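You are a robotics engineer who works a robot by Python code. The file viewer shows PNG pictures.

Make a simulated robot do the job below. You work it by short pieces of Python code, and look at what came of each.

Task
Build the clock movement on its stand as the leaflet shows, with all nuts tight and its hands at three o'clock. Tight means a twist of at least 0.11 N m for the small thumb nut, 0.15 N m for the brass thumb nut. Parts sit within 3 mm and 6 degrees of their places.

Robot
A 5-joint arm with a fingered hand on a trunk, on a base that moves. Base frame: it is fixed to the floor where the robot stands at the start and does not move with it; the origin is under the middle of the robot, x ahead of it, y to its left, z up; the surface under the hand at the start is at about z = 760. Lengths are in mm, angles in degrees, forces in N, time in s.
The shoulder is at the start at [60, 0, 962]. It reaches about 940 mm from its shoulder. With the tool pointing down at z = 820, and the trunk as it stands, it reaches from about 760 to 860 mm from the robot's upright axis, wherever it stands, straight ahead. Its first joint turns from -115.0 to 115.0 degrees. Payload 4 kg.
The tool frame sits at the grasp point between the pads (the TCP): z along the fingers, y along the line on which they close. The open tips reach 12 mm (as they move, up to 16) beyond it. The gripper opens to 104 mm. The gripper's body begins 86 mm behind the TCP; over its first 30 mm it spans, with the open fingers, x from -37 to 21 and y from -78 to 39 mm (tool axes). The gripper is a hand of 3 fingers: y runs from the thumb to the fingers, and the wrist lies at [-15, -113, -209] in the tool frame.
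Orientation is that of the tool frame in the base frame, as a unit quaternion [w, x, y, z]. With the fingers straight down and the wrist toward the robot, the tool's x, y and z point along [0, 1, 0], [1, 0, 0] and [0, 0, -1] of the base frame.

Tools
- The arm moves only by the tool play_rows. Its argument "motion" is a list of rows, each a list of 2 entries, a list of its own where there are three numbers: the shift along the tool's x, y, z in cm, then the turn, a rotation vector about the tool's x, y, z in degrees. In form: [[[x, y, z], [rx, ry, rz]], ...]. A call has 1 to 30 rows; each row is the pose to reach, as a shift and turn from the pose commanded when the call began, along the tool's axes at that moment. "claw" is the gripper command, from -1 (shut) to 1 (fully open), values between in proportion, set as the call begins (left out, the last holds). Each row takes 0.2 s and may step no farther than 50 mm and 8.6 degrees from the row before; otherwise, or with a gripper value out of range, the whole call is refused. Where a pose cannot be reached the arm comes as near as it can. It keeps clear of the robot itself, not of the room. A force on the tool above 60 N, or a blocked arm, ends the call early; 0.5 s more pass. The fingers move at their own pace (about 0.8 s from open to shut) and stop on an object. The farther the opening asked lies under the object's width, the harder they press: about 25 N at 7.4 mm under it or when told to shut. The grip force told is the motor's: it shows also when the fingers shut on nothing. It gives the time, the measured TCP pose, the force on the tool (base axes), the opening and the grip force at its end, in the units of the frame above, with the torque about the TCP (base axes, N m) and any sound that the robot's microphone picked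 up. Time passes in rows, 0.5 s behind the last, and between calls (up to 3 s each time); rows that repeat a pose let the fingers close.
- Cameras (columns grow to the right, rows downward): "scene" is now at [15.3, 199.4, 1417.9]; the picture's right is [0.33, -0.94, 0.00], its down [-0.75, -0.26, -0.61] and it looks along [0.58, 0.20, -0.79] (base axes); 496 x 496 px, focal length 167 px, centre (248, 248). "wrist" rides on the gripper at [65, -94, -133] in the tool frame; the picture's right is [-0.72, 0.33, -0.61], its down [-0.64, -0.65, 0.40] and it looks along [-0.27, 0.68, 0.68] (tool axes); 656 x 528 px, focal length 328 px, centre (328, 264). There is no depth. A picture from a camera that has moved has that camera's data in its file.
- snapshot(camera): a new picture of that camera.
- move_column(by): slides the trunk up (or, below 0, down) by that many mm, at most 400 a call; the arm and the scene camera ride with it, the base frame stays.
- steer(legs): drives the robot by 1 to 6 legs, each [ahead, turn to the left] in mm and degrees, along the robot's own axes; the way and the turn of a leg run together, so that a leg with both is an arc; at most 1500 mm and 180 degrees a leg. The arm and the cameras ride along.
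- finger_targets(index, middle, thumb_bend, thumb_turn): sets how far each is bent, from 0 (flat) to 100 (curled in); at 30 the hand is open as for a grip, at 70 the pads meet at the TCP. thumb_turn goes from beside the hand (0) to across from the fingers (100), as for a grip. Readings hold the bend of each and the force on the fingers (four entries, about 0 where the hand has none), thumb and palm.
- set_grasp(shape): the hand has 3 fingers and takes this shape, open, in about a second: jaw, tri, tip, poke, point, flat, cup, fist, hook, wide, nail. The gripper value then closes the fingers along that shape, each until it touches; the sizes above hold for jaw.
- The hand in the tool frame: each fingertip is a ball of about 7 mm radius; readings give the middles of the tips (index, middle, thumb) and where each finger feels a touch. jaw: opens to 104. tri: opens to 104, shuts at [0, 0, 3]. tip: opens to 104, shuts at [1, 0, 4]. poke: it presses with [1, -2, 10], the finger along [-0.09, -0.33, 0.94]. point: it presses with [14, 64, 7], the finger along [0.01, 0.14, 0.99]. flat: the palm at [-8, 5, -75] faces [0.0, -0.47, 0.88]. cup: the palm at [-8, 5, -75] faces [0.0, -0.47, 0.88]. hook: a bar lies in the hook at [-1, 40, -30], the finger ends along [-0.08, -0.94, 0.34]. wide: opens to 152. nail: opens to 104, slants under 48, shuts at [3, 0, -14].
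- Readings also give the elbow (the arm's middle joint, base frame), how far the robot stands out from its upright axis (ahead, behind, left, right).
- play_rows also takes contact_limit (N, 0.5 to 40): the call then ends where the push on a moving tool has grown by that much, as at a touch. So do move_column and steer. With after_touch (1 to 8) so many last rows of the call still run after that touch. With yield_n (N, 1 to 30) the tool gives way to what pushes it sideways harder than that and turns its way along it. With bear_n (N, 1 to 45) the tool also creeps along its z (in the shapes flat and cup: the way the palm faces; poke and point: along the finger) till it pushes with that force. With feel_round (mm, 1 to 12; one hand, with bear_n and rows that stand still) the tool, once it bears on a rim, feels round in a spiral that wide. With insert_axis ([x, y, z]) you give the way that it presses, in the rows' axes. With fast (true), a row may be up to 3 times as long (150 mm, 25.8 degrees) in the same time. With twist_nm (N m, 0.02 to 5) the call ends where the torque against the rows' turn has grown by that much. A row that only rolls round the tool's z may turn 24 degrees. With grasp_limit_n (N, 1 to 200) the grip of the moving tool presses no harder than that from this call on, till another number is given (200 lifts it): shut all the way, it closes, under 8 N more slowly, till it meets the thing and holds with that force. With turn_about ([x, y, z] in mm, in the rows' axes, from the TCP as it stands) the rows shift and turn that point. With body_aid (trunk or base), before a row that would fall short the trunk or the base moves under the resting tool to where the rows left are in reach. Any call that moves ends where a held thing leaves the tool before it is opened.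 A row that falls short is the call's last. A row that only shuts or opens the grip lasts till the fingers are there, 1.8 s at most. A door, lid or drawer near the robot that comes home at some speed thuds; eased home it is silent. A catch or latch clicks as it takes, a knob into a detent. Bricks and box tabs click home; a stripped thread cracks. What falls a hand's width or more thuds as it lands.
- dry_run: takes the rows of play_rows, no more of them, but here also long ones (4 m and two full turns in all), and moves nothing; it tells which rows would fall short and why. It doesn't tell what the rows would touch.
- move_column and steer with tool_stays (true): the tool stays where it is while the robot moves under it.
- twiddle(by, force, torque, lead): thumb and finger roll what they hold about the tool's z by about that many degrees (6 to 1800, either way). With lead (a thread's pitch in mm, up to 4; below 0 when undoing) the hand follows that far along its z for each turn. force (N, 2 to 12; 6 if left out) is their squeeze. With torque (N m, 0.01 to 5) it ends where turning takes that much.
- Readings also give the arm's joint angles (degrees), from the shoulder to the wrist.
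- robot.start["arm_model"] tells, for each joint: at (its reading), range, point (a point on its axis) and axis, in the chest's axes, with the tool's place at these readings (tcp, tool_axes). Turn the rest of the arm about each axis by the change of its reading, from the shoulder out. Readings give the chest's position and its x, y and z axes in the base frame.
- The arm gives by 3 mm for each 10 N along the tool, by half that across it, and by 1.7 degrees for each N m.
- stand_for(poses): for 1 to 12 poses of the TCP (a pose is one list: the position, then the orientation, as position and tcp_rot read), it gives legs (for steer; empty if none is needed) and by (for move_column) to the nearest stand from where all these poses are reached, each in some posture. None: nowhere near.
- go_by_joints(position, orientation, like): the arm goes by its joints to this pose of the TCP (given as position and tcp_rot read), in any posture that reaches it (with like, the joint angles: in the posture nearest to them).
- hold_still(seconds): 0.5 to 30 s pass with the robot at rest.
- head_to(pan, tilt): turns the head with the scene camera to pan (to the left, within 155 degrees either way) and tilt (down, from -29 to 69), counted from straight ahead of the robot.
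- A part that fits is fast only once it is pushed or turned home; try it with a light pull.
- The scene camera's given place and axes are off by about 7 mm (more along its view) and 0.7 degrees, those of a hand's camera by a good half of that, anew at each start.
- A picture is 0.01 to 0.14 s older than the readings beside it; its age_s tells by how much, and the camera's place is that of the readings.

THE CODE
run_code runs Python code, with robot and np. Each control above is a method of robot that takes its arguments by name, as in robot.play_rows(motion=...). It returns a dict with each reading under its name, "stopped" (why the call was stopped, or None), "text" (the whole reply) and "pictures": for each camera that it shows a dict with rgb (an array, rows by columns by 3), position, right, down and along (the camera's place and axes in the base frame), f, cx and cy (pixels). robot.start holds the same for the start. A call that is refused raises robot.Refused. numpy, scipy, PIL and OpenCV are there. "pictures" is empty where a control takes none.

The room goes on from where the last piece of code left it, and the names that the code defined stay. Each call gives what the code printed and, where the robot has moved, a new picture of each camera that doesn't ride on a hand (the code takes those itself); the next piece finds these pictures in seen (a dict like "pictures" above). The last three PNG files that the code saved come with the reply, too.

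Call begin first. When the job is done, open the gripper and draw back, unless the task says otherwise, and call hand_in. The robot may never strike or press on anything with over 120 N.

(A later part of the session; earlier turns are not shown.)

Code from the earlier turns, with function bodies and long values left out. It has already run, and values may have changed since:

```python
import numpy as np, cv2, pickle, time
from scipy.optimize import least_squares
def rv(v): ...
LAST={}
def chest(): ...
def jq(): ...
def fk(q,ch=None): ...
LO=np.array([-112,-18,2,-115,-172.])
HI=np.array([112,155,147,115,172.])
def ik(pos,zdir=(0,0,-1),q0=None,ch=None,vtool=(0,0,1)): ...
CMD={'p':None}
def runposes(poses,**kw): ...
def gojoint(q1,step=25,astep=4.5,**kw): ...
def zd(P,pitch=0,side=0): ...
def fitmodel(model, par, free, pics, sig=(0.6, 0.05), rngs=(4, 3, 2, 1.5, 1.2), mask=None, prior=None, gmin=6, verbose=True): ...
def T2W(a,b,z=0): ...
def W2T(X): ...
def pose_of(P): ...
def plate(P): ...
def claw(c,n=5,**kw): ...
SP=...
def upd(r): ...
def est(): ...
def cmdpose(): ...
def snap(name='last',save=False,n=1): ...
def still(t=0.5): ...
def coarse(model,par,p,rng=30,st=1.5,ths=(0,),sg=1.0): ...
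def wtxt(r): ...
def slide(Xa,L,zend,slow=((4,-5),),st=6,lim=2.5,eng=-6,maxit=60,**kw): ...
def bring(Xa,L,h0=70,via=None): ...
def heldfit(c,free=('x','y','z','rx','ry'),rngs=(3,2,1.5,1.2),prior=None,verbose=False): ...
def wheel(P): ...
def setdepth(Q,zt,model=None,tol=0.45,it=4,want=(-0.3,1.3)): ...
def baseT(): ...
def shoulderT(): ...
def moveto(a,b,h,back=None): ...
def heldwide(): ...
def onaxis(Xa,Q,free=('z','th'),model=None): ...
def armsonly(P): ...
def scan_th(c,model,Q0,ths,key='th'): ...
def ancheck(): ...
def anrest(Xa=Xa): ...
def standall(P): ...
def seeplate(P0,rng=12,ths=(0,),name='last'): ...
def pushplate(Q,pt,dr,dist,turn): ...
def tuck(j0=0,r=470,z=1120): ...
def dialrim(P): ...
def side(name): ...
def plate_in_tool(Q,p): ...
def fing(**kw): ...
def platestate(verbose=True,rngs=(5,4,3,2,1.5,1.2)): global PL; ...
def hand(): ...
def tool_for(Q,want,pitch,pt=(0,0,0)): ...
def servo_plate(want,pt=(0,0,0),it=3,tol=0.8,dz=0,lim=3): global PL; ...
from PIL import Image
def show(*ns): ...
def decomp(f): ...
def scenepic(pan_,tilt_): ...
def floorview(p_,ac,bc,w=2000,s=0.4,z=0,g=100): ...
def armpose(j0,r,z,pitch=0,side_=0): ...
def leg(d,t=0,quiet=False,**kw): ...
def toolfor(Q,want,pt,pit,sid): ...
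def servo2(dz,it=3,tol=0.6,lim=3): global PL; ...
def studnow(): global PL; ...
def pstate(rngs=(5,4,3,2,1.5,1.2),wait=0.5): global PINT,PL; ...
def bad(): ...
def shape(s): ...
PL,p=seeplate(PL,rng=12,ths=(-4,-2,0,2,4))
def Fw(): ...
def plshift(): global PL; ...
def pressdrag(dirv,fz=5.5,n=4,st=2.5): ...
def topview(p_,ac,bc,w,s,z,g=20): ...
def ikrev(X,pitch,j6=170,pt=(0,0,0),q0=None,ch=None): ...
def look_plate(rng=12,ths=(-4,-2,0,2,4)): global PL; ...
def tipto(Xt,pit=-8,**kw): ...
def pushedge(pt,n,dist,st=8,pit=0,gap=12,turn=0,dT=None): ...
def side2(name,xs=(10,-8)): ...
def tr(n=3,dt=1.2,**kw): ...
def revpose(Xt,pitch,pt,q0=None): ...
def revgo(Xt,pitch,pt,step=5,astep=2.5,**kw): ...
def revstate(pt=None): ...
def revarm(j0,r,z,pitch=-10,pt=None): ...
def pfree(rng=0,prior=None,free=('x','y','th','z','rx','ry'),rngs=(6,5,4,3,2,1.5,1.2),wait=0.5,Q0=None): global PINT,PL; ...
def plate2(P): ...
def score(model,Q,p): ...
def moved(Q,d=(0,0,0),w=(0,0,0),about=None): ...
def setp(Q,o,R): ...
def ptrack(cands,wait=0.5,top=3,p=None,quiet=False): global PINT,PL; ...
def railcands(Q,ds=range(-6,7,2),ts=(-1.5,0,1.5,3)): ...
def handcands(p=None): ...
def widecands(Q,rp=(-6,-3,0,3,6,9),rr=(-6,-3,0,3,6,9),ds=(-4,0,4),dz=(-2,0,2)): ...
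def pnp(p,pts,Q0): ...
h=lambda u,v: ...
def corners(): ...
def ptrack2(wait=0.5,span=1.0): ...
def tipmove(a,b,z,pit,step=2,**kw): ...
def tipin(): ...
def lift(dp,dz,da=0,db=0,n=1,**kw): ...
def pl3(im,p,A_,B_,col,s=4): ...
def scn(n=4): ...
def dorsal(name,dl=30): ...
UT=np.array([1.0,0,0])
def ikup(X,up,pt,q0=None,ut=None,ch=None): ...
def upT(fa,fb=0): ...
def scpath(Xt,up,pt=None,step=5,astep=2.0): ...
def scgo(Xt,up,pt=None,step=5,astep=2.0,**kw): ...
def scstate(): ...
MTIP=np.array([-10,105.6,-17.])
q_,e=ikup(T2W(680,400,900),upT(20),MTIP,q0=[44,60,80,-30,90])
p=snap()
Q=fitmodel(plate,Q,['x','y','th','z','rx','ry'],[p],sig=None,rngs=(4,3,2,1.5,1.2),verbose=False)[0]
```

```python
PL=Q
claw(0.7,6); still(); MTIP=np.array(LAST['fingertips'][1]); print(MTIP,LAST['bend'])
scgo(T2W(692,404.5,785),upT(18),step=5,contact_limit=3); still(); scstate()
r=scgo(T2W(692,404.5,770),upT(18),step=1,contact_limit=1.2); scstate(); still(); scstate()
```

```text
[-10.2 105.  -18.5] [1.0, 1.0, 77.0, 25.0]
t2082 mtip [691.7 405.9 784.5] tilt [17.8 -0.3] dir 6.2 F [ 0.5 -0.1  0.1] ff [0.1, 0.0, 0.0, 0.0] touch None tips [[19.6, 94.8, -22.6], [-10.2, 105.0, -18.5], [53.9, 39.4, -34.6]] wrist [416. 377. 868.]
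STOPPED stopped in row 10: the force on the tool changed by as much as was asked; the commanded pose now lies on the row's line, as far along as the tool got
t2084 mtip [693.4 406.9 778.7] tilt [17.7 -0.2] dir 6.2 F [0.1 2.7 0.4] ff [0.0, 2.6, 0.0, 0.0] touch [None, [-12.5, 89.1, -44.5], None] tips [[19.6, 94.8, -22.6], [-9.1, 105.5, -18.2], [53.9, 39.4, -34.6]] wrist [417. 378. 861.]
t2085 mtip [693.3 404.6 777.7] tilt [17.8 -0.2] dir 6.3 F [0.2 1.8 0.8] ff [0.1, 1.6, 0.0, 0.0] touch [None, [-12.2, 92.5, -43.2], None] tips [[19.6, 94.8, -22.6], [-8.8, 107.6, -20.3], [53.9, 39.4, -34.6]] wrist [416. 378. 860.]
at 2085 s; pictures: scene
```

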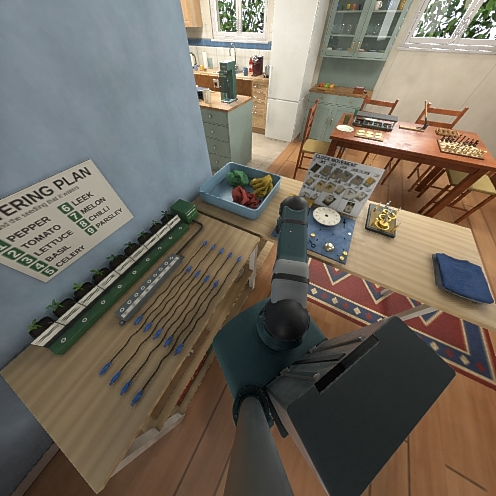

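```python
scgo(T2W(692,408.5,780),upT(18),step=2); still(); scstate()
r=scgo(T2W(692,408.5,770),upT(18),step=1,contact_limit=1.2); scstate(); still(); scstate()
```

```text
t2086 mtip [692.2 405.9 781.2] tilt [18.2  0. ] dir 6.2 F [-0.4  1.6  0.5] ff [0.1, 1.5, 0.0, 0.0] touch [None, [-12.8, 99.2, -37.0], None] tips [[19.6, 94.8, -22.6], [-9.7, 105.7, -18.9], [53.9, 39.4, -34.6]] wrist [416. 378. 866.]
STOPPED stopped in row 7: the force on the tool changed by as much as was asked; the commanded pose now lies on the row's line, as far along as the tool got
t2088 mtip [691.4 410.3 776.9] tilt [18.1  0.2] dir 6.3 F [-1.4  3.3  1. ] ff [0.1, 3.6, 0.0, 0.0] touch [None, [-12.4, 85.9, -48.8], None] tips [[19.6, 94.8, -22.6], [-9.9, 103.7, -17.0], [53.9, 39.4, -34.6]] wrist [416. 379. 862.]
t2089 mtip [691.3 408.6 776.5] tilt [18.1  0.2] dir 6.3 F [-0.4  4.1  1.4] ff [0.0, 3.8, 0.0, 0.0] touch [None, [-13.9, 87.5, -47.9], None] tips [[19.6, 94.8, -22.6], [-9.7, 104.3, -18.3], [53.9, 39.4, -34.6]] wrist [416. 379. 861.]
at 2089 s; pictures: scene
```

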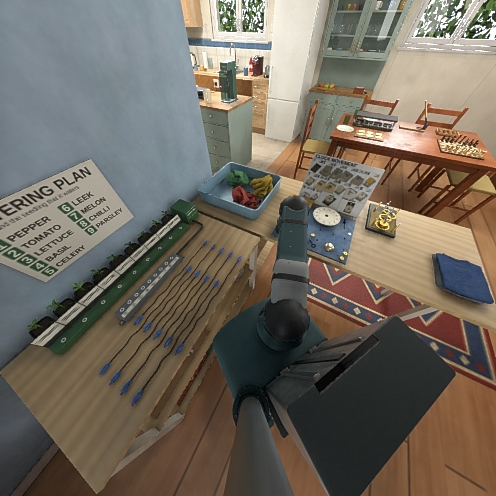

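```python
scgo(T2W(692,413.5,780),upT(18),step=2); still(); scstate()
r=scgo(T2W(692,413.5,768),upT(18),step=1,contact_limit=1.2); still(); scstate()
for i in range(5):
    P,R=cmdpose(); scgo(P+R@MTIP-[0,0,1.0],upT(18),step=1); still(); scstate()
    if Fw()[2]>11: break
scgo(T2W(692,413.5,780),upT(18),step=2); still(); scstate()
```

```text
t2090 mtip [693.2 410.3 782.1] tilt [17.9 -0.1] dir 6.5 F [-0.  -0.3  0.2] ff [0.0, 0.0, 0.1, 0.0] touch None tips [[19.6, 94.8, -22.6], [-8.7, 105.8, -19.2], [53.9, 39.4, -34.6]] wrist [417. 381. 865.]
STOPPED stopped in row 10: the force on the tool changed by as much as was asked; the commanded pose now lies on the row's line, as far along as the tool got
t2094 mtip [693.1 411.2 774.8] tilt [17.8  0.2] dir 6.4 F [-0.1  0.2  1.6] ff [0.1, 1.8, 0.1, 0.0] touch [None, [-14.0, 106.7, -15.9], None] tips [[19.6, 94.8, -22.6], [-9.3, 104.0, -17.2], [53.9, 39.4, -34.6]] wrist [417. 380. 857.]
t2095 mtip [693.2 409.9 774.6] tilt [17.7  0.3] dir 6.5 F [0.  1.1 2.6] ff [0.0, 2.6, 0.0, 0.1] touch [None, [-14.2, 111.2, -18.7], None] tips [[18.9, 95.3, -24.0], [-9.4, 105.9, -19.6], [53.9, 39.4, -34.6]] wrist [417. 381. 857.]
t2096 mtip [694.8 411.  776.2] tilt [17.4  0.5] dir 6.7 F [0.8 3.7 4. ] ff [0.0, 7.1, 0.0, 0.0] touch [None, [-14.8, 80.4, -60.1], None] tips [[18.9, 95.3, -24.0], [-9.5, 105.7, -21.6], [53.9, 39.4, -34.6]] wrist [420. 382. 857.]
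t2098 mtip [695.2 407.9 774.6] tilt [17.4  0.5] dir 6.5 F [0.5 1.3 4.2] ff [0.0, 3.9, 0.1, 0.0] touch [None, [-12.6, 111.4, -18.7], None] tips [[18.9, 95.3, -24.0], [-8.9, 106.1, -19.0], [53.9, 39.4, -34.6]] wrist [418. 379. 855.]
t2099 mtip [695.  411.7 774.8] tilt [17.1  0.8] dir 6.7 F [1.2 6.6 5.3] ff [0.1, 7.8, 0.1, 0.1] touch [None, [-14.8, 81.9, -61.5], None] tips [[18.9, 95.3, -24.0], [-10.8, 105.9, -20.6], [53.9, 39.4, -34.6]] wrist [419. 382. 856.]
t2100 mtip [696.8 406.1 774.3] tilt [17.2  0.7] dir 6.3 F [-1.6  2.9  6.3] ff [0.0, 6.0, 0.0, 0.0] touch [None, [-12.2, 113.5, -18.0], None] tips [[18.9, 95.3, -24.0], [-9.2, 106.4, -18.4], [53.9, 39.4, -34.6]] wrist [419. 377. 854.]
t2103 mtip [694.6 412.9 781.3] tilt [18.  -0.2] dir 6.8 F [ 0.  -0.3 -0.4] ff [0.1, 0.1, 0.0, 0.1] touch None tips [[18.9, 95.3, -24.0], [-9.7, 106.2, -18.1], [53.9, 39.4, -34.6]] wrist [418. 382. 865.]
at 2103 s; pictures: scene
```

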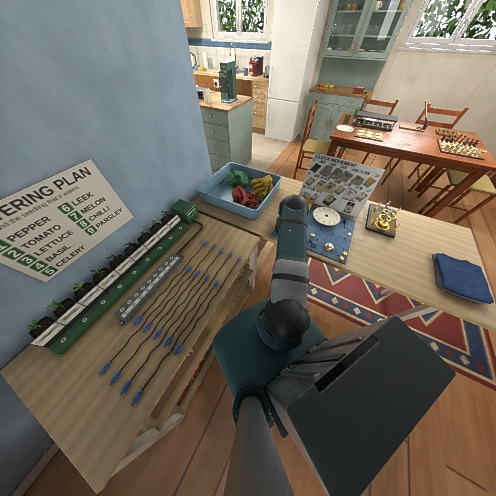

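```python
show('moved'); show('setp')
PLr=dict(PL)
def pivcands(base=None):
    base=PLr if base is None else base
    out=[]; o,R=pose_of(base); piv=T2W(789,390,o[2]-4)
    for th_ in np.arange(0,21,1.5):
        Rr=rv(T2W(0,1,0)*th_)
        for d in (0,2,4,7):
            Q=dict(base); setp(Q,piv+Rr@(o+T2W(d,0,0)-piv),Rr@R); out.append(Q)
    return out
def inspath(a,z=776.5,tl=17,b=414):
    r=scgo(T2W(a,b,z),upT(tl),step=2,contact_limit=3)
    p=ptrack(pivcands()+[PL]); scstate(); return p
scgo(T2W(698,414,776.5),upT(17),step=2,contact_limit=3); still(); scstate()
p=inspath(712); p=inspath(724)
Image.fromarray(p['rgb']).resize((1312,1056),Image.LANCZOS).save('w.png')
```

```text
## moved (Q, d=(0, 0, 0), w=(0, 0, 0), about=None) o=pose_of(Q)#0; R=#1; Rw=rv(np.array(w,float)); NOT_NONE about ->L106; <o>->L108; L106:; L108:; c=about; o=((c+(Rw@(o-c)))+np.array(d,float)); R=(Rw@R); Q=dict(Q); setp(Q,o,R); return Q 

## setp (Q, o, R) z=R[(:,2)]; ax=np.cross([]+(0, 0, 1),z); s=np.linalg.norm(ax); w=((ax/(s+1e-12))*np.degrees(np.arctan2(s,z[2]))); R0=(rv(w).T@R); Q.update(x=o[0],y=o[1],z=o[2],rx=w[0],ry=w[1],th=np.degrees(np.arctan2(R0[(1, 0)],R0[(0, 0)]))); return None 

t2104 mtip [700.4 413.6 777.5] tilt [17.3  0. ] dir 6.7 F [-0.4 -0.2  0.2] ff [0.1, 0.1, 0.1, 0.0] touch None tips [[18.9, 95.3, -24.0], [-9.7, 106.2, -18.1], [53.9, 39.4, -34.6]] wrist [423. 383. 858.]
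   plate [782.5 387.4 787. ] yaw -92.8 normal(T a,b) [1.2 0. ] tip in plate [-22.6 -73.2  20. ] ctr in tool [ 19.9 171.4  -2.3] sc 435 med 0.13
t2107 mtip [712.3 409.1 780. ] tilt [17.4 -0.2] dir 6.3 F [ 0.4  0.5 -1.3] ff [0.0, 1.1, 0.1, 0.0] touch [None, [-2.7, 105.1, -23.6], None] tips [[18.9, 95.3, -24.0], [-8.6, 105.9, -22.5], [53.9, 39.4, -34.6]] wrist [437. 383. 859.]
   plate [783.1 388.2 786.8] yaw -96.0 normal(T a,b) [2.5 0. ] tip in plate [-18.7 -63.4  17.7] ctr in tool [ 17.7 161.7  -7.5] sc 473 med 0.13
t2110 mtip [723.3 412.6 776.5] tilt [17.5 -0.2] dir 6.0 F [-1.1 -0.1 -0.8] ff [0.0, 1.6, 0.1, 0.1] touch [None, [-4.1, 96.5, -30.0], None] tips [[18.9, 95.3, -24.0], [-10.7, 103.5, -19.1], [53.9, 39.4, -34.6]] wrist [449. 384. 858.]
at 2110 s; pictures: scene, w.png
```

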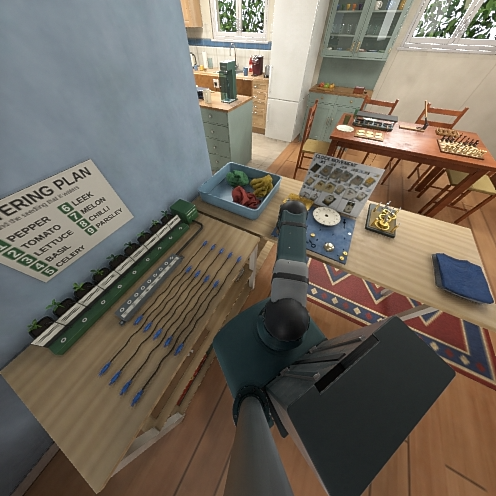

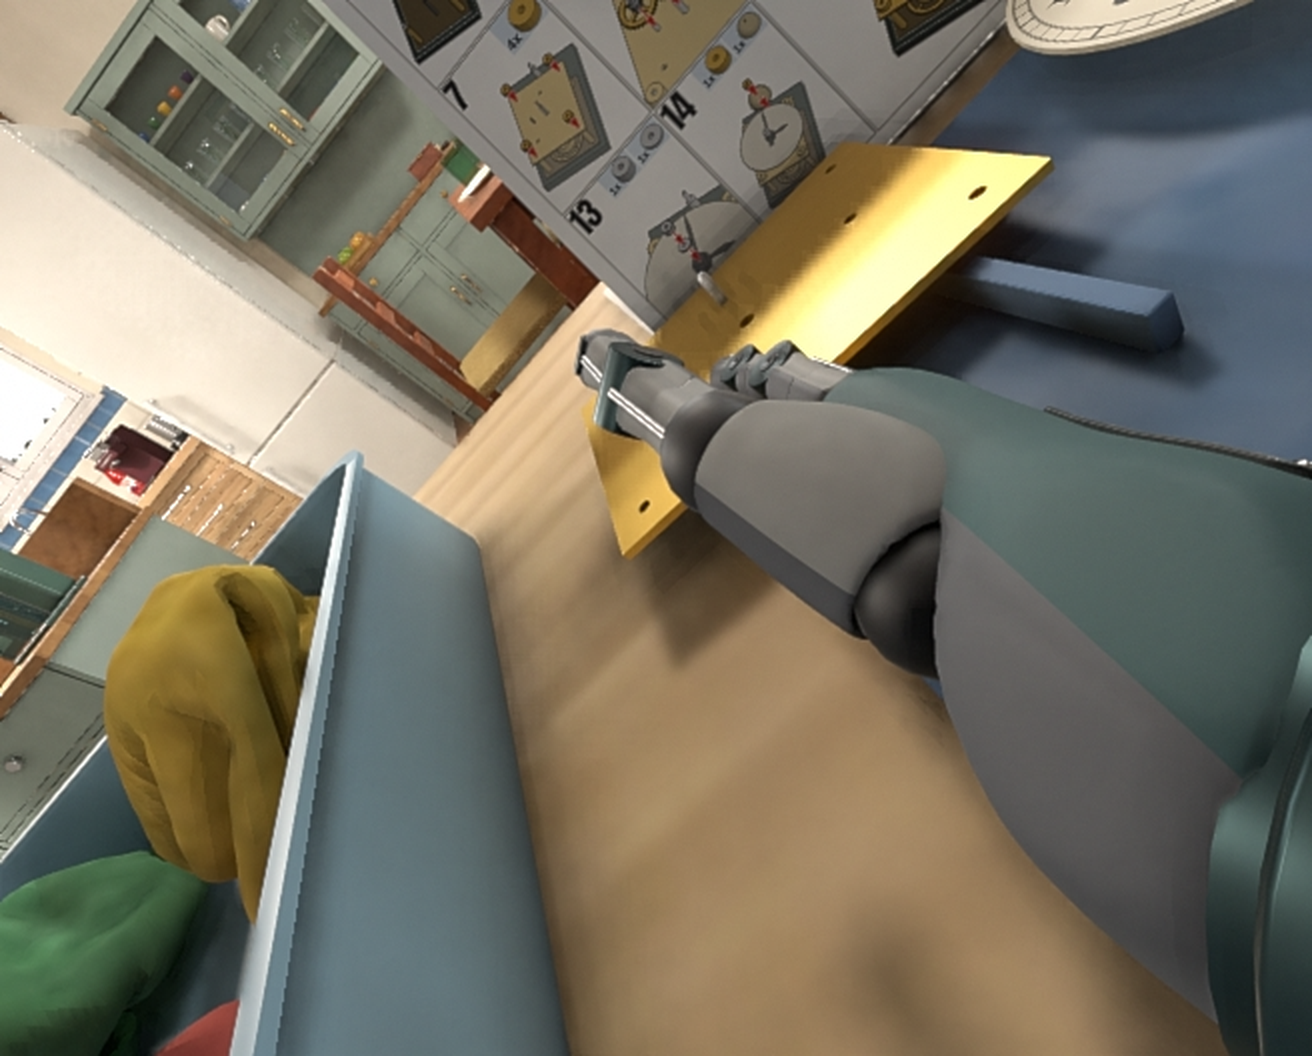

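```python
PLr=dict(PL); PLr.update(rx=0,ry=0,z=785.3)
p=inspath(712,b=412); p=inspath(697,b=412)
scgo(T2W(690,420,830),upT(25),step=8,contact_limit=3)
p=look_plate(ths=(-6,-4,-2,0,2,4,6)); scstate()
```

```text
plate [783.  388.2 787.1] yaw -95.5 normal(T a,b) [-0. -0.] tip in plate [-17.3 -73.7  20. ] ctr in tool [ 21.2 170.1  -0.9] sc 487 med 0.11
t2112 mtip [714.8 411.3 778.7] tilt [17.3 -0.1] dir 6.2 F [ 0.3  0.2 -0.8] ff [0.0, 0.7, 0.0, 0.0] touch [None, [-3.3, 104.3, -19.8], None] tips [[18.9, 95.3, -24.0], [-8.2, 105.4, -18.4], [53.9, 39.4, -34.6]] wrist [437. 382. 858.]
   plate [783.  388.4 786.9] yaw -95.4 normal(T a,b) [-0.  -0.1] tip in plate [-15.4 -89.5  20.1] ctr in tool [ 25.7 182.4   7.9] sc 475 med 0.12
t2115 mtip [699.4 410.9 779.3] tilt [17.2 -0.1] dir 6.5 F [ 0.1 -0.2 -0.1] ff [0.0, 0.1, 0.1, 0.0] touch None tips [[18.9, 95.3, -24.0], [-8.2, 105.4, -18.4], [53.9, 39.4, -34.6]] wrist [422. 381. 858.]
   plate [785.1 387.9 785.5] yaw -95.4 med 0.18
t2118 mtip [692.6 420.5 830.6] tilt [24.9 -0.5] dir 6.8 F [-0.2 -0.   0.1] ff [0.0, 0.1, 0.0, 0.1] touch None tips [[18.9, 95.3, -24.0], [-8.2, 105.4, -18.4], [53.9, 39.4, -34.6]] wrist [428. 391. 946.]
at 2118 s; pictures: scene
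```

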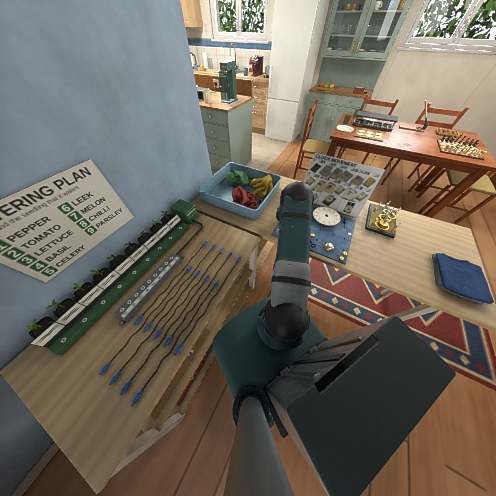

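```python
MTIP=np.array([-9.5,105.6,-18.8])
for tl in (30,35,40):
    for fb in (-20,-10,0,10,20):
        q_,e=ikup(T2W(776,494,781),upT(tl,fb),MTIP); P,R=fk(q_); d=W2T(R@[0,0.69,0.72])
        print(tl,fb,q_.round(0),round(e,1),'dir %.0f slope %.0f'%(np.degrees(np.arctan2(d[1],d[0])),np.degrees(np.arcsin(-d[2]))),'cam',W2T(P+R@[65,-94,-133]).round(0),'thumb',W2T(P+R@[54,40,-35]).round(0),'idx',W2T(P+R@[19,95,-24]).round(0))
```

```text
30 -20 [ 37.  84.  43. -15. 117.] 0.0 dir 15 slope 25 cam [614. 479. 960.] thumb [754. 495. 871.] idx [780. 487. 811.]
30 -10 [ 37.  84.  42. -10. 109.] 0.0 dir 15 slope 27 cam [615. 495. 961.] thumb [754. 506. 870.] idx [780. 491. 811.]
30 0 [ 37.  84.  40.  -6. 101.] 0.0 dir 14 slope 29 cam [615. 509. 960.] thumb [753. 517. 868.] idx [780. 496. 812.]
30 10 [37. 84. 39. -2. 93.] 0.0 dir 14 slope 31 cam [613. 522. 957.] thumb [751. 526. 864.] idx [780. 500. 811.]
30 20 [37. 84. 38.  1. 84.] 0.0 dir 14 slope 33 cam [610. 532. 953.] thumb [748. 535. 859.] idx [779. 504. 810.]
35 -20 [ 37.  84.  38.  -5. 118.] 0.0 dir 15 slope 30 cam [631. 484. 974.] thumb [762. 497. 873.] idx [782. 487. 810.]
35 -10 [ 37.  85.  36.  -1. 110.] 0.0 dir 14 slope 32 cam [632. 500. 975.] thumb [762. 508. 872.] idx [783. 492. 811.]
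35 0 [ 37.  85.  34.   4. 102.] 0.0 dir 14 slope 34 cam [631. 513. 973.] thumb [761. 518. 869.] idx [783. 496. 811.]
35 10 [37. 86. 33.  7. 95.] 0.0 dir 14 slope 36 cam [629. 525. 970.] thumb [758. 527. 866.] idx [782. 500. 811.]
35 20 [37. 86. 31. 11. 87.] 0.0 dir 14 slope 37 cam [626. 535. 966.] thumb [755. 536. 861.] idx [782. 504. 810.]
40 -20 [ 37.  87.  29.   7. 119.] 0.0 dir 14 slope 36 cam [649. 491. 987.] thumb [771. 499. 873.] idx [785. 488. 810.]
40 -10 [ 37.  88.  25.  12. 111.] 0.0 dir 14 slope 38 cam [650. 505. 987.] thumb [770. 510. 872.] idx [785. 492. 810.]
40 0 [ 37.  90.  21.  17. 104.] 0.0 dir 14 slope 39 cam [649. 518. 985.] thumb [769. 519. 870.] idx [785. 496. 810.]
40 10 [37. 94. 13. 23. 97.] 0.0 dir 13 slope 40 cam [646. 529. 982.] thumb [766. 528. 867.] idx [785. 500. 810.]
40 20 [37. 94. 12. 26. 89.] 1.5 dir 13 slope 42 cam [641. 538. 978.] thumb [762. 535. 863.] idx [783. 503. 809.]
at 2118 s; pictures: none, as the robot has not moved
```

```python
def look6(rng=10,ths=(-4,-2,0,2,4)):
    global PL
    still(); p=snap(); PL.update(rx=0,ry=0,z=786)
    Q=coarse(plate,PL,p,rng,1.5,ths=ths)
    return ptrack([Q,dict(PL)],p=p)
scgo(T2W(760,500,840),upT(33),step=12,contact_limit=4)
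scgo(T2W(800,497,810),upT(34),step=8,contact_limit=3)
p=look6(); scstate()
scgo(T2W(802,496,779),upT(34),step=4,contact_limit=2)
p=look6(); scstate()
Image.fromarray(p['rgb']).resize((1312,1056),Image.LANCZOS).save('w.png')
```

```text
Traceback (most recent call last):
  File "code202", line 7, in <module>
    scgo(T2W(800,497,810),upT(34),step=8,contact_limit=3)
    ~~~~^^^^^^^^^^^^^^^^^^^^^^^^^^^^^^^^^^^^^^^^^^^^^^^^^
  File "code194", line 21, in scgo
    r=runposes(scpath(Xt,up,pt,step,astep),**kw)
               ~~~~~~^^^^^^^^^^^^^^^^^^^^^
  File "code194", line 17, in scpath
    q,e=ikup(X0+(Xt-X0)*i/n,u,pt,q0=q); assert e<0.5,(e,q)
                                               ^^^^^
AssertionError: (np.float64(2.3818586856736346), array([ 36.93,  94.07,  12.29,  15.54, 101.92]))
at 2123 s; pictures: scene
```

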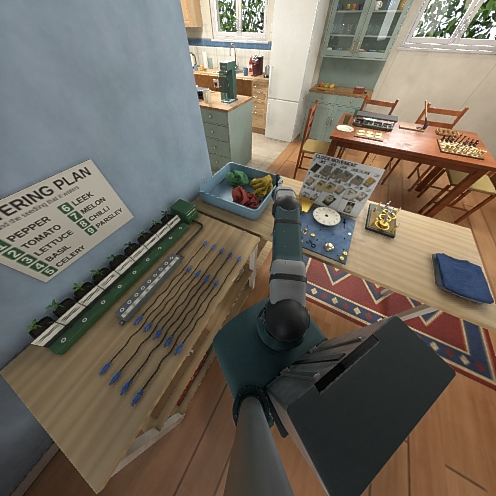

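```python
show('column')
scgo(T2W(750,500,960),upT(30),step=20)
upd(robot.move_column(by=-120)); CMD['p']=None; still(); scstate(); print(chest()[0])
for z in (810,779):
    print(ikup(T2W(802,496,z),upT(33),MTIP))
```

```text
## column (by, **kw) r=upd(robot.move_column(*(),**{'by',float(by)}+kw)); CMD['p']=None; print('chest',r['chest position'],r['stopped']); return r 

t2127 mtip [752.1 501.1 843. ] tilt [30.3 -0.4] dir 9.9 F [ 0.2  0.2 -0. ] ff [0.0, 0.0, 0.0, 0.1] touch None tips [[18.9, 95.3, -24.0], [-8.2, 105.4, -18.4], [53.9, 39.4, -34.6]] wrist [501. 459. 981.]
[-169.31   99.85  972.  ]
(array([ 37.1 ,  75.13,  30.67,  15.34, 101.54]), np.float64(0.021139507273162664))
(array([ 37.1 ,  78.31,  29.47,  13.35, 101.54]), np.float64(0.021139507273060933))
at 2127 s; pictures: scene
```

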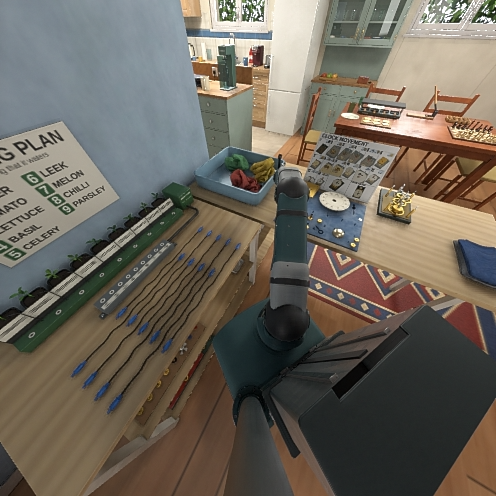

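```python
scgo(T2W(800,498,810),upT(33),step=8,contact_limit=3)
p=look6(); scstate()
scgo(T2W(802,497,779),upT(33),step=4,contact_limit=2)
p=look6(); scstate()
Image.fromarray(p['rgb']).resize((1312,1056),Image.LANCZOS).save('w.png')
```

```text
plate [782.5 388.1 786.8] yaw -95.6 normal(T a,b) [0. 0.] tip in plate [-112.6   13.3   53. ] ctr in tool [ -39.3  164.6 -110.4] sc 447 med 0.14
t2131 mtip [802.3 497.7 811.1] tilt [32.8  0.3] dir 8.1 F [ 0.2 -0.  -0. ] ff [0.1, 0.0, 0.0, 0.0] touch None tips [[18.9, 95.3, -24.0], [-8.2, 105.4, -18.4], [53.9, 39.4, -34.6]] wrist [557. 465. 961.]
   plate [782.  388.  786.7] yaw -95.6 normal(T a,b) [ 0.1 -0.2] tip in plate [-110.7   14.2   21.5] ctr in tool [ -13.4  149.4 -118.6] sc 451 med 0.19
t2133 mtip [802.2 496.  780.3] tilt [32.8  0.2] dir 8.0 F [ 0.   0.2 -0.4] ff [0.1, 0.0, 0.1, 0.0] touch None tips [[18.9, 95.3, -24.0], [-8.2, 105.4, -18.4], [53.9, 39.4, -34.6]] wrist [556. 463. 931.]
at 2133 s; pictures: scene, w.png
```

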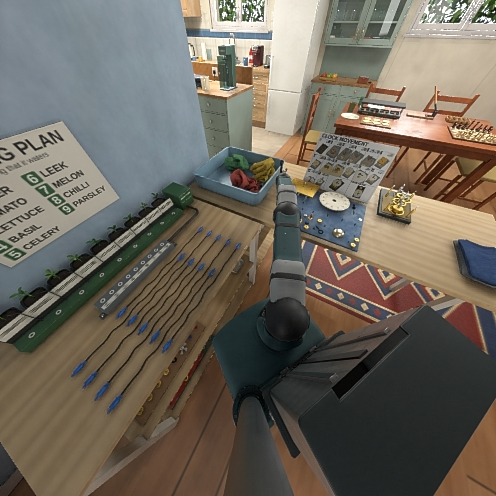

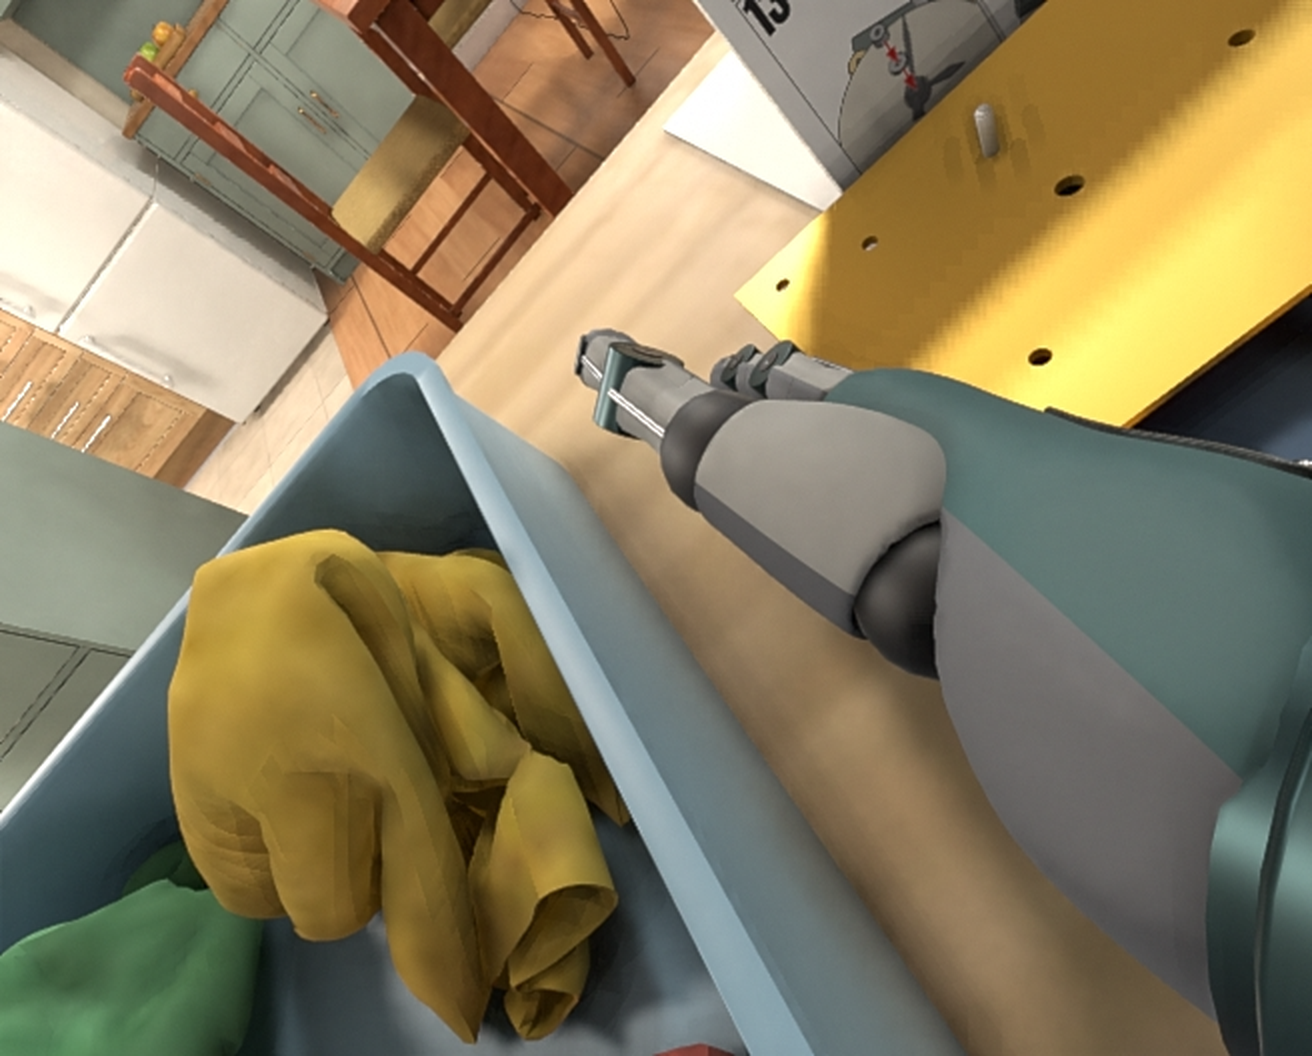

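```python
for (a_,b_,z_) in [(802,488,779),(799,481,780.5),(796,474,782)]:
    r=scgo(T2W(a_,b_,z_),upT(33),step=2,contact_limit=6)
    p=look6(); scstate()
    if r['stopped']: break
```

```text
plate [782.8 388.3 787. ] yaw -95.7 normal(T a,b) [0.  0.1] tip in plate [-103.5   15.6   20.9] ctr in tool [ -13.1  144.6 -113.1] sc 447 med 0.16
t2135 mtip [803.7 489.2 779.3] tilt [32.7  0.3] dir 7.6 F [-0.3 -0.1  0.1] ff [0.0, 0.2, 0.0, 0.0] touch None tips [[18.9, 95.3, -24.0], [-8.2, 105.4, -18.4], [53.9, 39.4, -34.6]] wrist [558. 458. 929.]
   plate [781.9 382.5 785.8] yaw -94.3 normal(T a,b) [-0.  0.] tip in plate [-101.9   15.    23.2] ctr in tool [ -13.2  148.  -109.7] sc 453 med 0.15
t2137 mtip [800.8 480.6 779.4] tilt [32.9  0.2] dir 7.2 F [0.4 0.9 0.3] ff [0.1, 0.0, 0.0, 0.1] touch None tips [[18.9, 95.3, -24.0], [-9.4, 107.8, -19.2], [53.9, 39.4, -34.6]] wrist [554. 453. 932.]
   plate [782.2 368.9 786.5] yaw -93.7 normal(T a,b) [0.  0.1] tip in plate [-109.7   11.6   25.2] ctr in tool [ -13.   156.3 -113.8] sc 460 med 0.13
t2139 mtip [795.8 476.  782.2] tilt [32.6  0.3] dir 7.0 F [0.2 3.3 1.3] ff [0.0, 4.0, 0.0, 0.1] touch [None, [-12.8, 99.3, -35.6], None] tips [[18.9, 95.3, -24.0], [-9.5, 105.7, -19.2], [53.9, 39.4, -34.6]] wrist [550. 448. 933.]
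at 2139 s; pictures: scene
```

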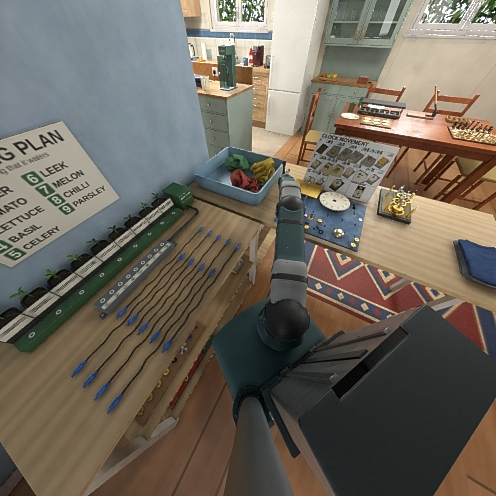

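```python
for i in range(3):
    p=look6(); scstate(); print(jq(),p.get('age_s'))
Image.fromarray(p['rgb']).resize((1312,1056),Image.LANCZOS).save('w.png')
```

```text
plate [781.7 366.4 785.8] yaw -93.8 normal(T a,b) [0.3 0. ] tip in plate [-108.3   12.5   24.2] ctr in tool [ -12.5  154.7 -113.2] sc 450 med 0.18
t2140 mtip [795.9 468.  780.7] tilt [32.8  0.3] dir 6.7 F [-0.4  1.8  1.8] ff [0.0, 0.0, 0.1, 0.0] touch None tips [[18.9, 95.3, -24.0], [-9.6, 107.8, -22.5], [53.9, 39.4, -34.6]] wrist [551. 445. 932.]
[ 38.3  72.8  40.2   8.2 100.6] 0.091
   plate [782.1 366.7 786.4] yaw -93.7 normal(T a,b) [-0.1  0. ] tip in plate [-107.9   12.2   23.6] ctr in tool [ -11.5  154.8 -112.8] sc 457 med 0.16
t2140 mtip [794.8 472.  780.3] tilt [32.8  0.1] dir 6.7 F [0.1 0.4 0. ] ff [0.1, 0.0, 0.0, 0.1] touch None tips [[18.9, 95.3, -24.0], [-10.6, 105.1, -19.5], [53.9, 39.4, -34.6]] wrist [551. 445. 933.]
[ 38.3  72.7  40.3   8.2 100.8] 0.099
   plate [782.3 366.6 786.6] yaw -93.7 normal(T a,b) [-0.1  0.1] tip in plate [-108.4   12.1   24. ] ctr in tool [ -11.7  155.2 -113.1] sc 462 med 0.14
t2140 mtip [795.  472.5 781.1] tilt [32.7  0.1] dir 6.8 F [-0.3 -0.3  0.1] ff [0.0, 0.0, 0.1, 0.0] touch None tips [[18.9, 95.3, -24.0], [-10.6, 105.1, -19.5], [53.9, 39.4, -34.6]] wrist [551. 446. 933.]
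[ 38.3  72.7  40.2   8.2 100.8] 0.108
at 2141 s; pictures: scene, w.png
```

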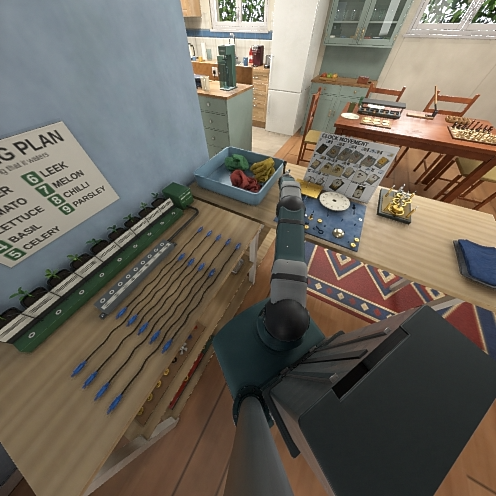

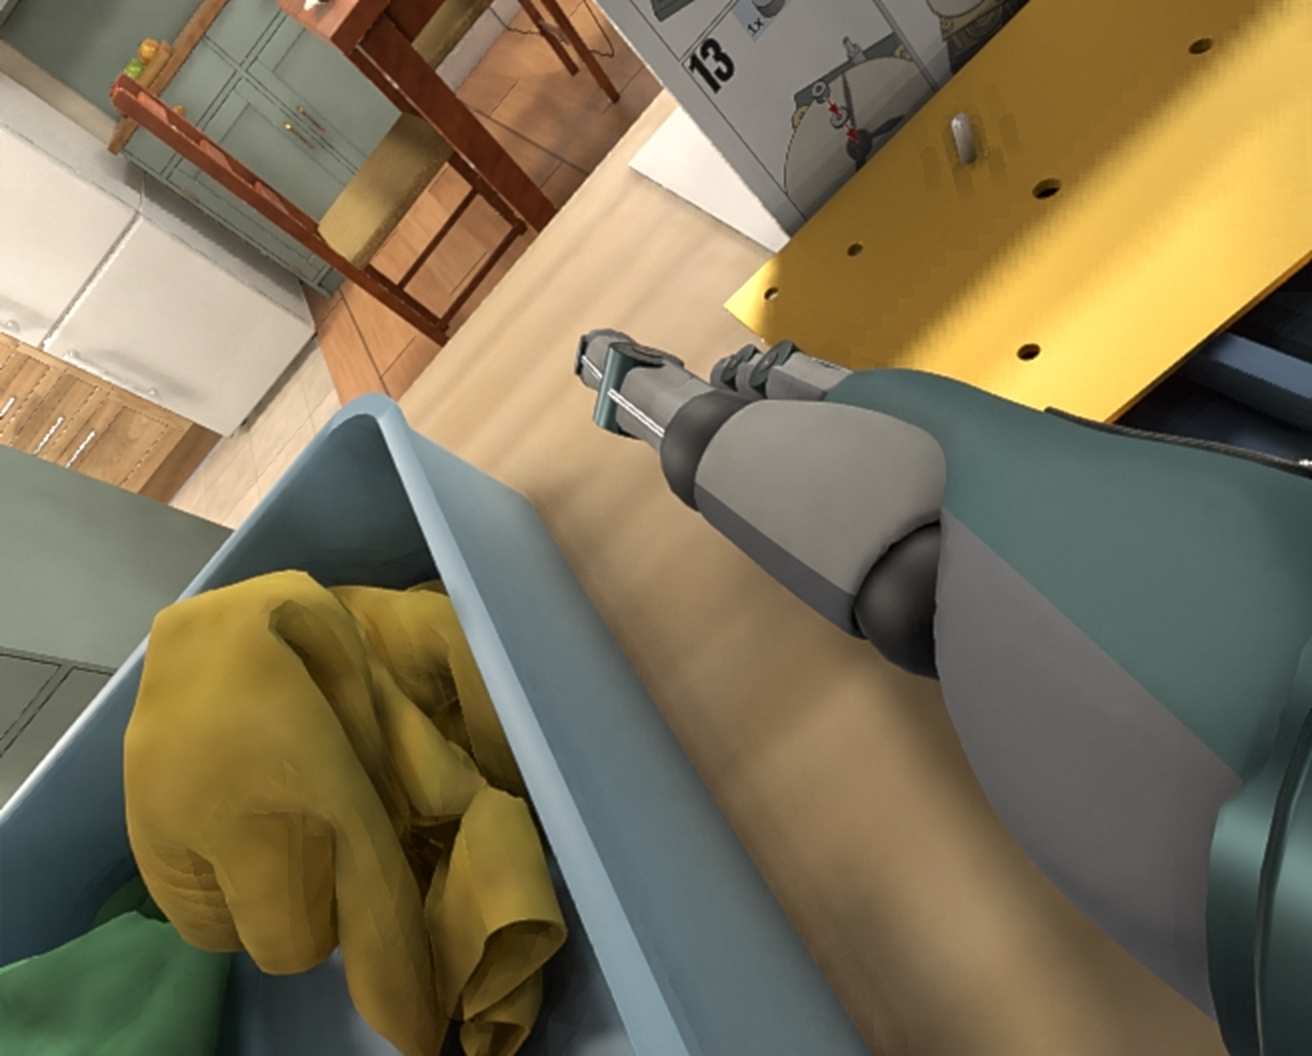

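```python
scgo(T2W(795,482,782),upT(33),step=3)
scgo(T2W(765,482,782),upT(33),step=6,contact_limit=3)
for (a_,b_,z_) in [(764,475,782),(760,471.5,782)]:
    r=scgo(T2W(a_,b_,z_),upT(33),step=1.5,contact_limit=6)
    still(1.0); p=look6(); scstate()
    if r['stopped']: break
```

```text
plate [782.9 367.2 786.7] yaw -93.6 normal(T a,b) [-0.1  0. ] tip in plate [-108.5  -20.7   24.1] ctr in tool [  6.  178.1 -99.8] sc 546 med 0.14
t2146 mtip [762.2 475.1 780.9] tilt [32.8  0. ] dir 7.7 F [ 0.1 -0.2  0.1] ff [0.0, 0.1, 0.1, 0.1] touch None tips [[18.9, 95.3, -24.0], [-10.6, 105.1, -19.5], [53.9, 39.4, -34.6]] wrist [518. 444. 933.]
   plate [783.1 367.3 786.7] yaw -93.6 normal(T a,b) [-0.   0.1] tip in plate [-105.   -23.1   23.9] ctr in tool [  7.6 178.1 -95.7] sc 565 med 0.13
t2149 mtip [759.5 471.2 780.4] tilt [32.9  0.1] dir 7.5 F [ 0.  -0.1 -0.1] ff [0.1, 0.1, 0.1, 0.0] touch None tips [[18.9, 95.3, -24.0], [-10.6, 105.1, -19.5], [53.9, 39.4, -34.6]] wrist [516. 441. 933.]
at 2149 s; pictures: scene
```

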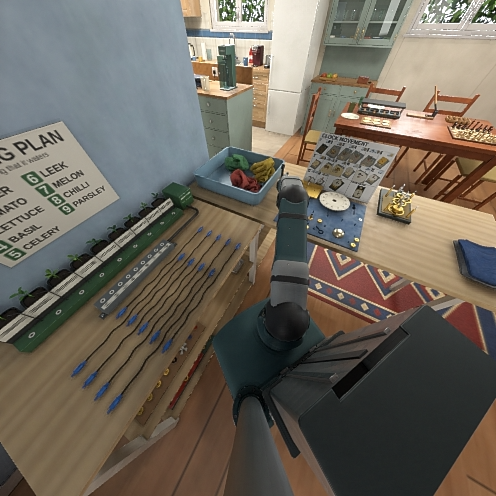

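```python
for (a_,b_,z_) in [(757,468.5,782),(754,466,782)]:
    r=scgo(T2W(a_,b_,z_),upT(33),step=1.5,contact_limit=6)
    still(1.0); p=look6(); scstate()
    if r['stopped'] or W2T(pose_of(PL)[0])[1]<363.5: break
```

```text
plate [782.6 367.3 786.2] yaw -93.2 normal(T a,b) [-0.1 -0. ] tip in plate [-101.3  -25.6   23.5] ctr in tool [  9.7 178.4 -91. ] sc 593 med 0.15
t2151 mtip [757.9 468.  781.6] tilt [32.7  0.1] dir 7.4 F [ 0.2 -0.1  0.4] ff [0.1, 0.0, 0.0, 0.1] touch None tips [[18.9, 95.3, -24.0], [-8.6, 105.8, -19.0], [53.9, 39.4, -34.6]] wrist [512. 439. 932.]
   plate [782.6 366.7 787.3] yaw -93.1 normal(T a,b) [-0. -0.] tip in plate [-98.5 -28.5  24.6] ctr in tool [ 10.5 179.6 -86.8] sc 594 med 0.15
t2154 mtip [754.8 470.2 782.7] tilt [32.7  0. ] dir 7.3 F [-0.5  0.3 -0.2] ff [0.0, 0.0, 0.0, 0.1] touch None tips [[18.9, 95.3, -24.0], [-8.9, 103.1, -14.9], [53.9, 39.4, -34.6]] wrist [509. 436. 934.]
at 2154 s; pictures: scene
```

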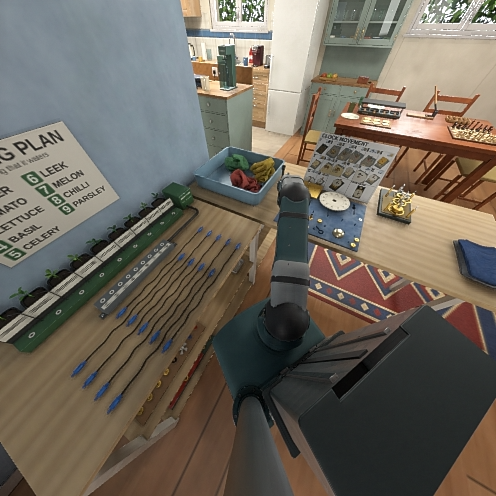

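```python
for (a_,b_,z_) in [(751.5,463.5,782),(749,461,782),(746.5,459,782)]:
    r=scgo(T2W(a_,b_,z_),upT(33),step=1.5,contact_limit=6)
    still(1.0); p=look6(); scstate()
    if r['stopped'] or W2T(pose_of(PL)[0])[1]<363.5: break
```

```text
plate [782.6 366.6 785.7] yaw -93.1 normal(T a,b) [-0. -0.] tip in plate [-96.1 -30.5  23.5] ctr in tool [ 12.6 179.3 -84.2] sc 605 med 0.15
t2157 mtip [752.2 467.6 780.7] tilt [32.8  0.1] dir 7.2 F [-0.2 -0.3  0.1] ff [0.1, 0.0, 0.1, 0.0] touch None tips [[18.9, 95.3, -24.0], [-8.9, 103.1, -14.9], [53.9, 39.4, -34.6]] wrist [506. 434. 932.]
   plate [784.6 358.8 786. ] yaw -87.8 normal(T a,b) [ 0.  -0.1] tip in plate [-103.6  -26.1   23.4] ctr in tool [ 15.3 185.5 -85.7] sc 573 med 0.12
t2160 mtip [749.  456.1 778.9] tilt [32.8  0. ] dir 7.0 F [-0.1  0.8  1. ] ff [0.0, 0.0, 0.0, 0.1] touch None tips [[18.9, 95.3, -24.0], [-10.9, 108.4, -21.1], [53.9, 39.4, -34.6]] wrist [504. 431. 932.]
at 2160 s; pictures: scene
```

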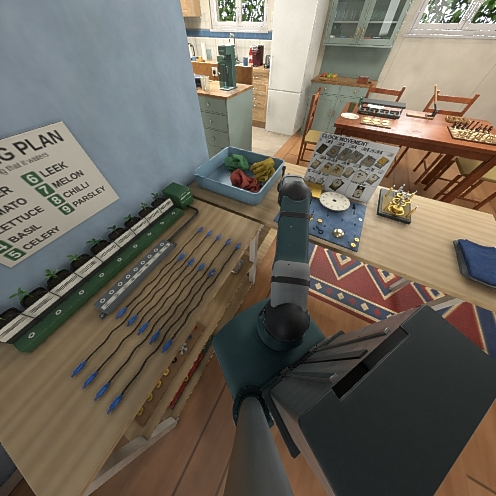

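```python
scgo(T2W(749,470,784),upT(33),step=3)
scgo(T2W(745,470,830),upT(33),step=10)
scgo(T2W(740,380,850),upT(40),step=12)
p=look6(); scstate(); corners()
Image.fromarray(topview(p,770,330,300,3,788)).save('a.png')
```

```text
plate [784.3 358.  786.6] yaw -87.6 normal(T a,b) [-0.1 -0.2] tip in plate [-25.2 -33.9  90.6] ctr in tool [-28.2 174.8  14. ] sc 398 med 0.08
t2165 mtip [739.5 378.5 847.3] tilt [40.   0.3] dir 0.6 F [-0.2  0.3  0.3] ff [0.0, 0.0, 0.0, 0.1] touch None tips [[18.9, 95.3, -24.0], [-10.7, 106.2, -18.4], [53.9, 39.4, -34.6]] wrist [ 514.  378. 1031.]
corners [[718.0, 265.0, 782.0], [858.0, 271.0, 782.0], [851.0, 451.0, 783.0], [711.0, 445.0, 783.0]]
underside over rails [(720, 336, 782.4), (720, 394, 782.6), (789, 336, 782.5), (789, 394, 782.7)]
at 2165 s; pictures: scene, a.png
```

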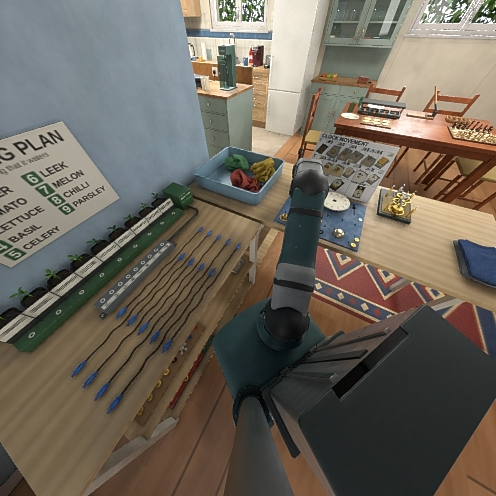

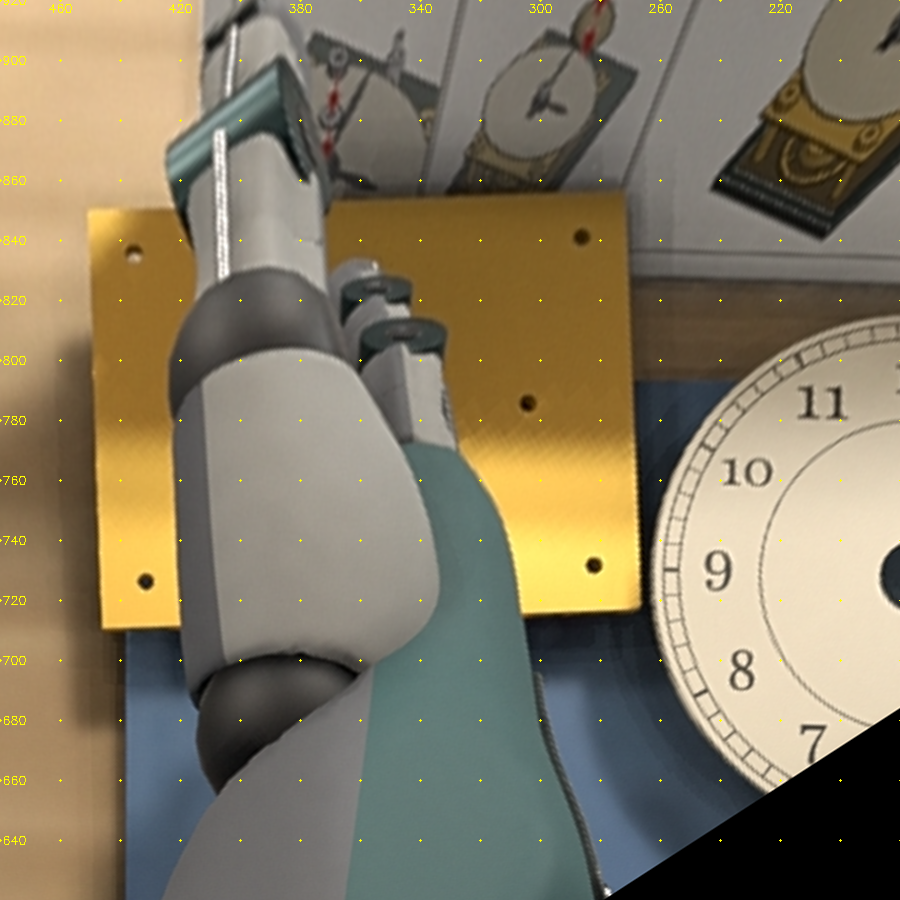

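```python
scgo(T2W(690,360,930),upT(35),step=20)
X=T2W(720,290,920); q_,e=ik(X,zd(X,25),q0=[50,60,60,0,0]); print(q_,e)
shape('poke')
for s_ in np.linspace(0,1,4):
    P,R=fk(jq()+(q_-jq())*s_); print(W2T(P).round(0),W2T(P+R@[65,-94,-133]).round(0))
gojoint(q_)
tipto(T2W(785,258,840),25,step=15)
p=look_plate()
Image.fromarray(topview(p,770,280,200,4.5,790)).save('a.png')
```

```text
[54.13 47.94 66.07  3.99  0.78] 0.0015727647368980972
[640. 443. 975.] [ 547.  403. 1119.]
[667. 406. 957.] [ 559.  406. 1095.]
[694. 354. 936.] [ 567.  388. 1052.]
[720. 290. 920.] [ 574.  344. 1002.]
   plate [784.  358.  785.5] yaw -87.8 med 0.18
at 2177 s; pictures: scene, a.png
```

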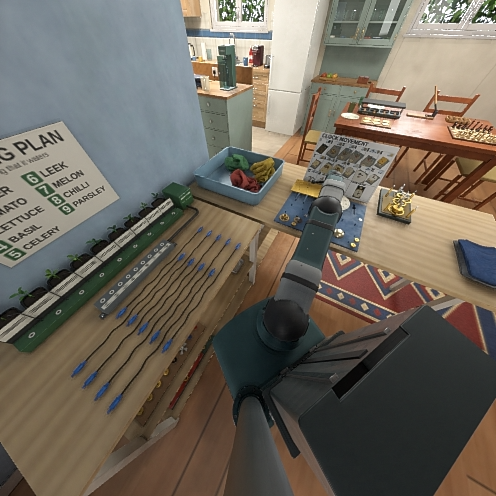

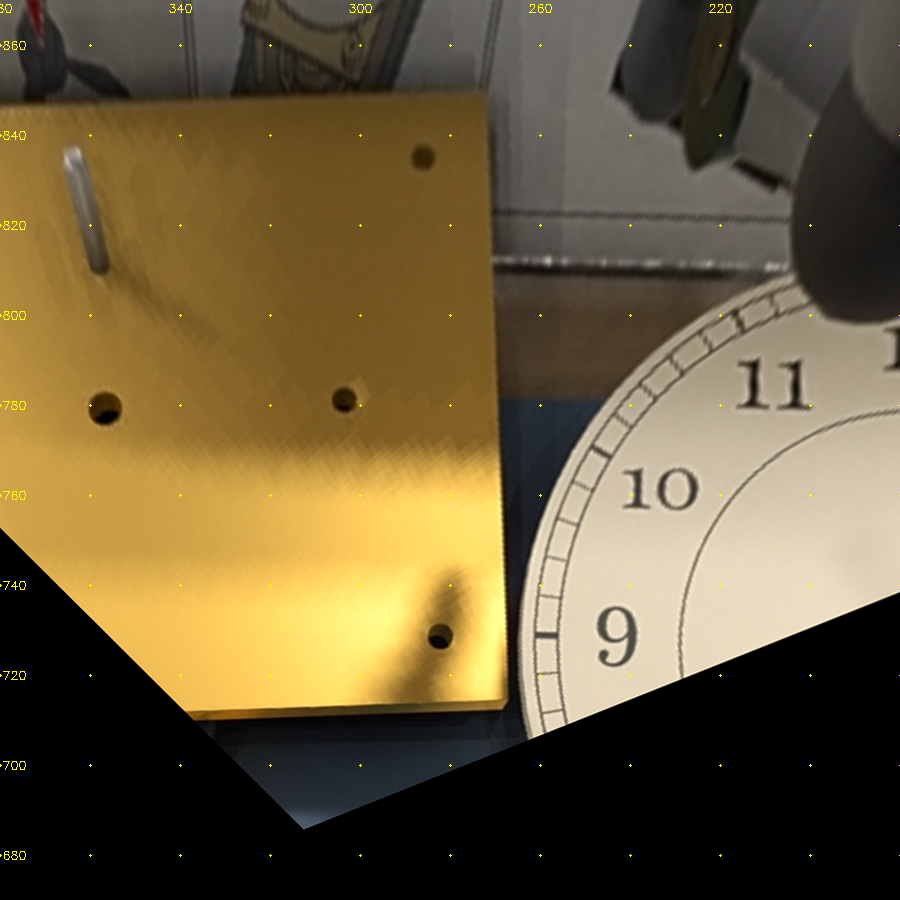

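```python
pushedge((90.2,4),(1,0),7,st=3.5,pit=25,gap=10,dT=(-0.5,1))
p=look_plate(); corners()
```

```text
F [ 0.7 -2.9  0.2] 2.1
   plate [784.6 359.4 785.5] yaw -88.0 med 0.25
F [ 0.2 -2.3  0.3] 1.9
   plate [784.  363.3 785.5] yaw -90.3 med 0.46
   plate [784.8 362.8 785.5] yaw -90.2 med 0.27
corners [[714.0, 273.0, 782.0], [854.0, 272.0, 782.0], [855.0, 452.0, 782.0], [715.0, 453.0, 782.0]]
underside over rails [(720, 336, 781.5), (720, 394, 781.5), (789, 336, 781.5), (789, 394, 781.5)]
at 2188 s; pictures: scene
```

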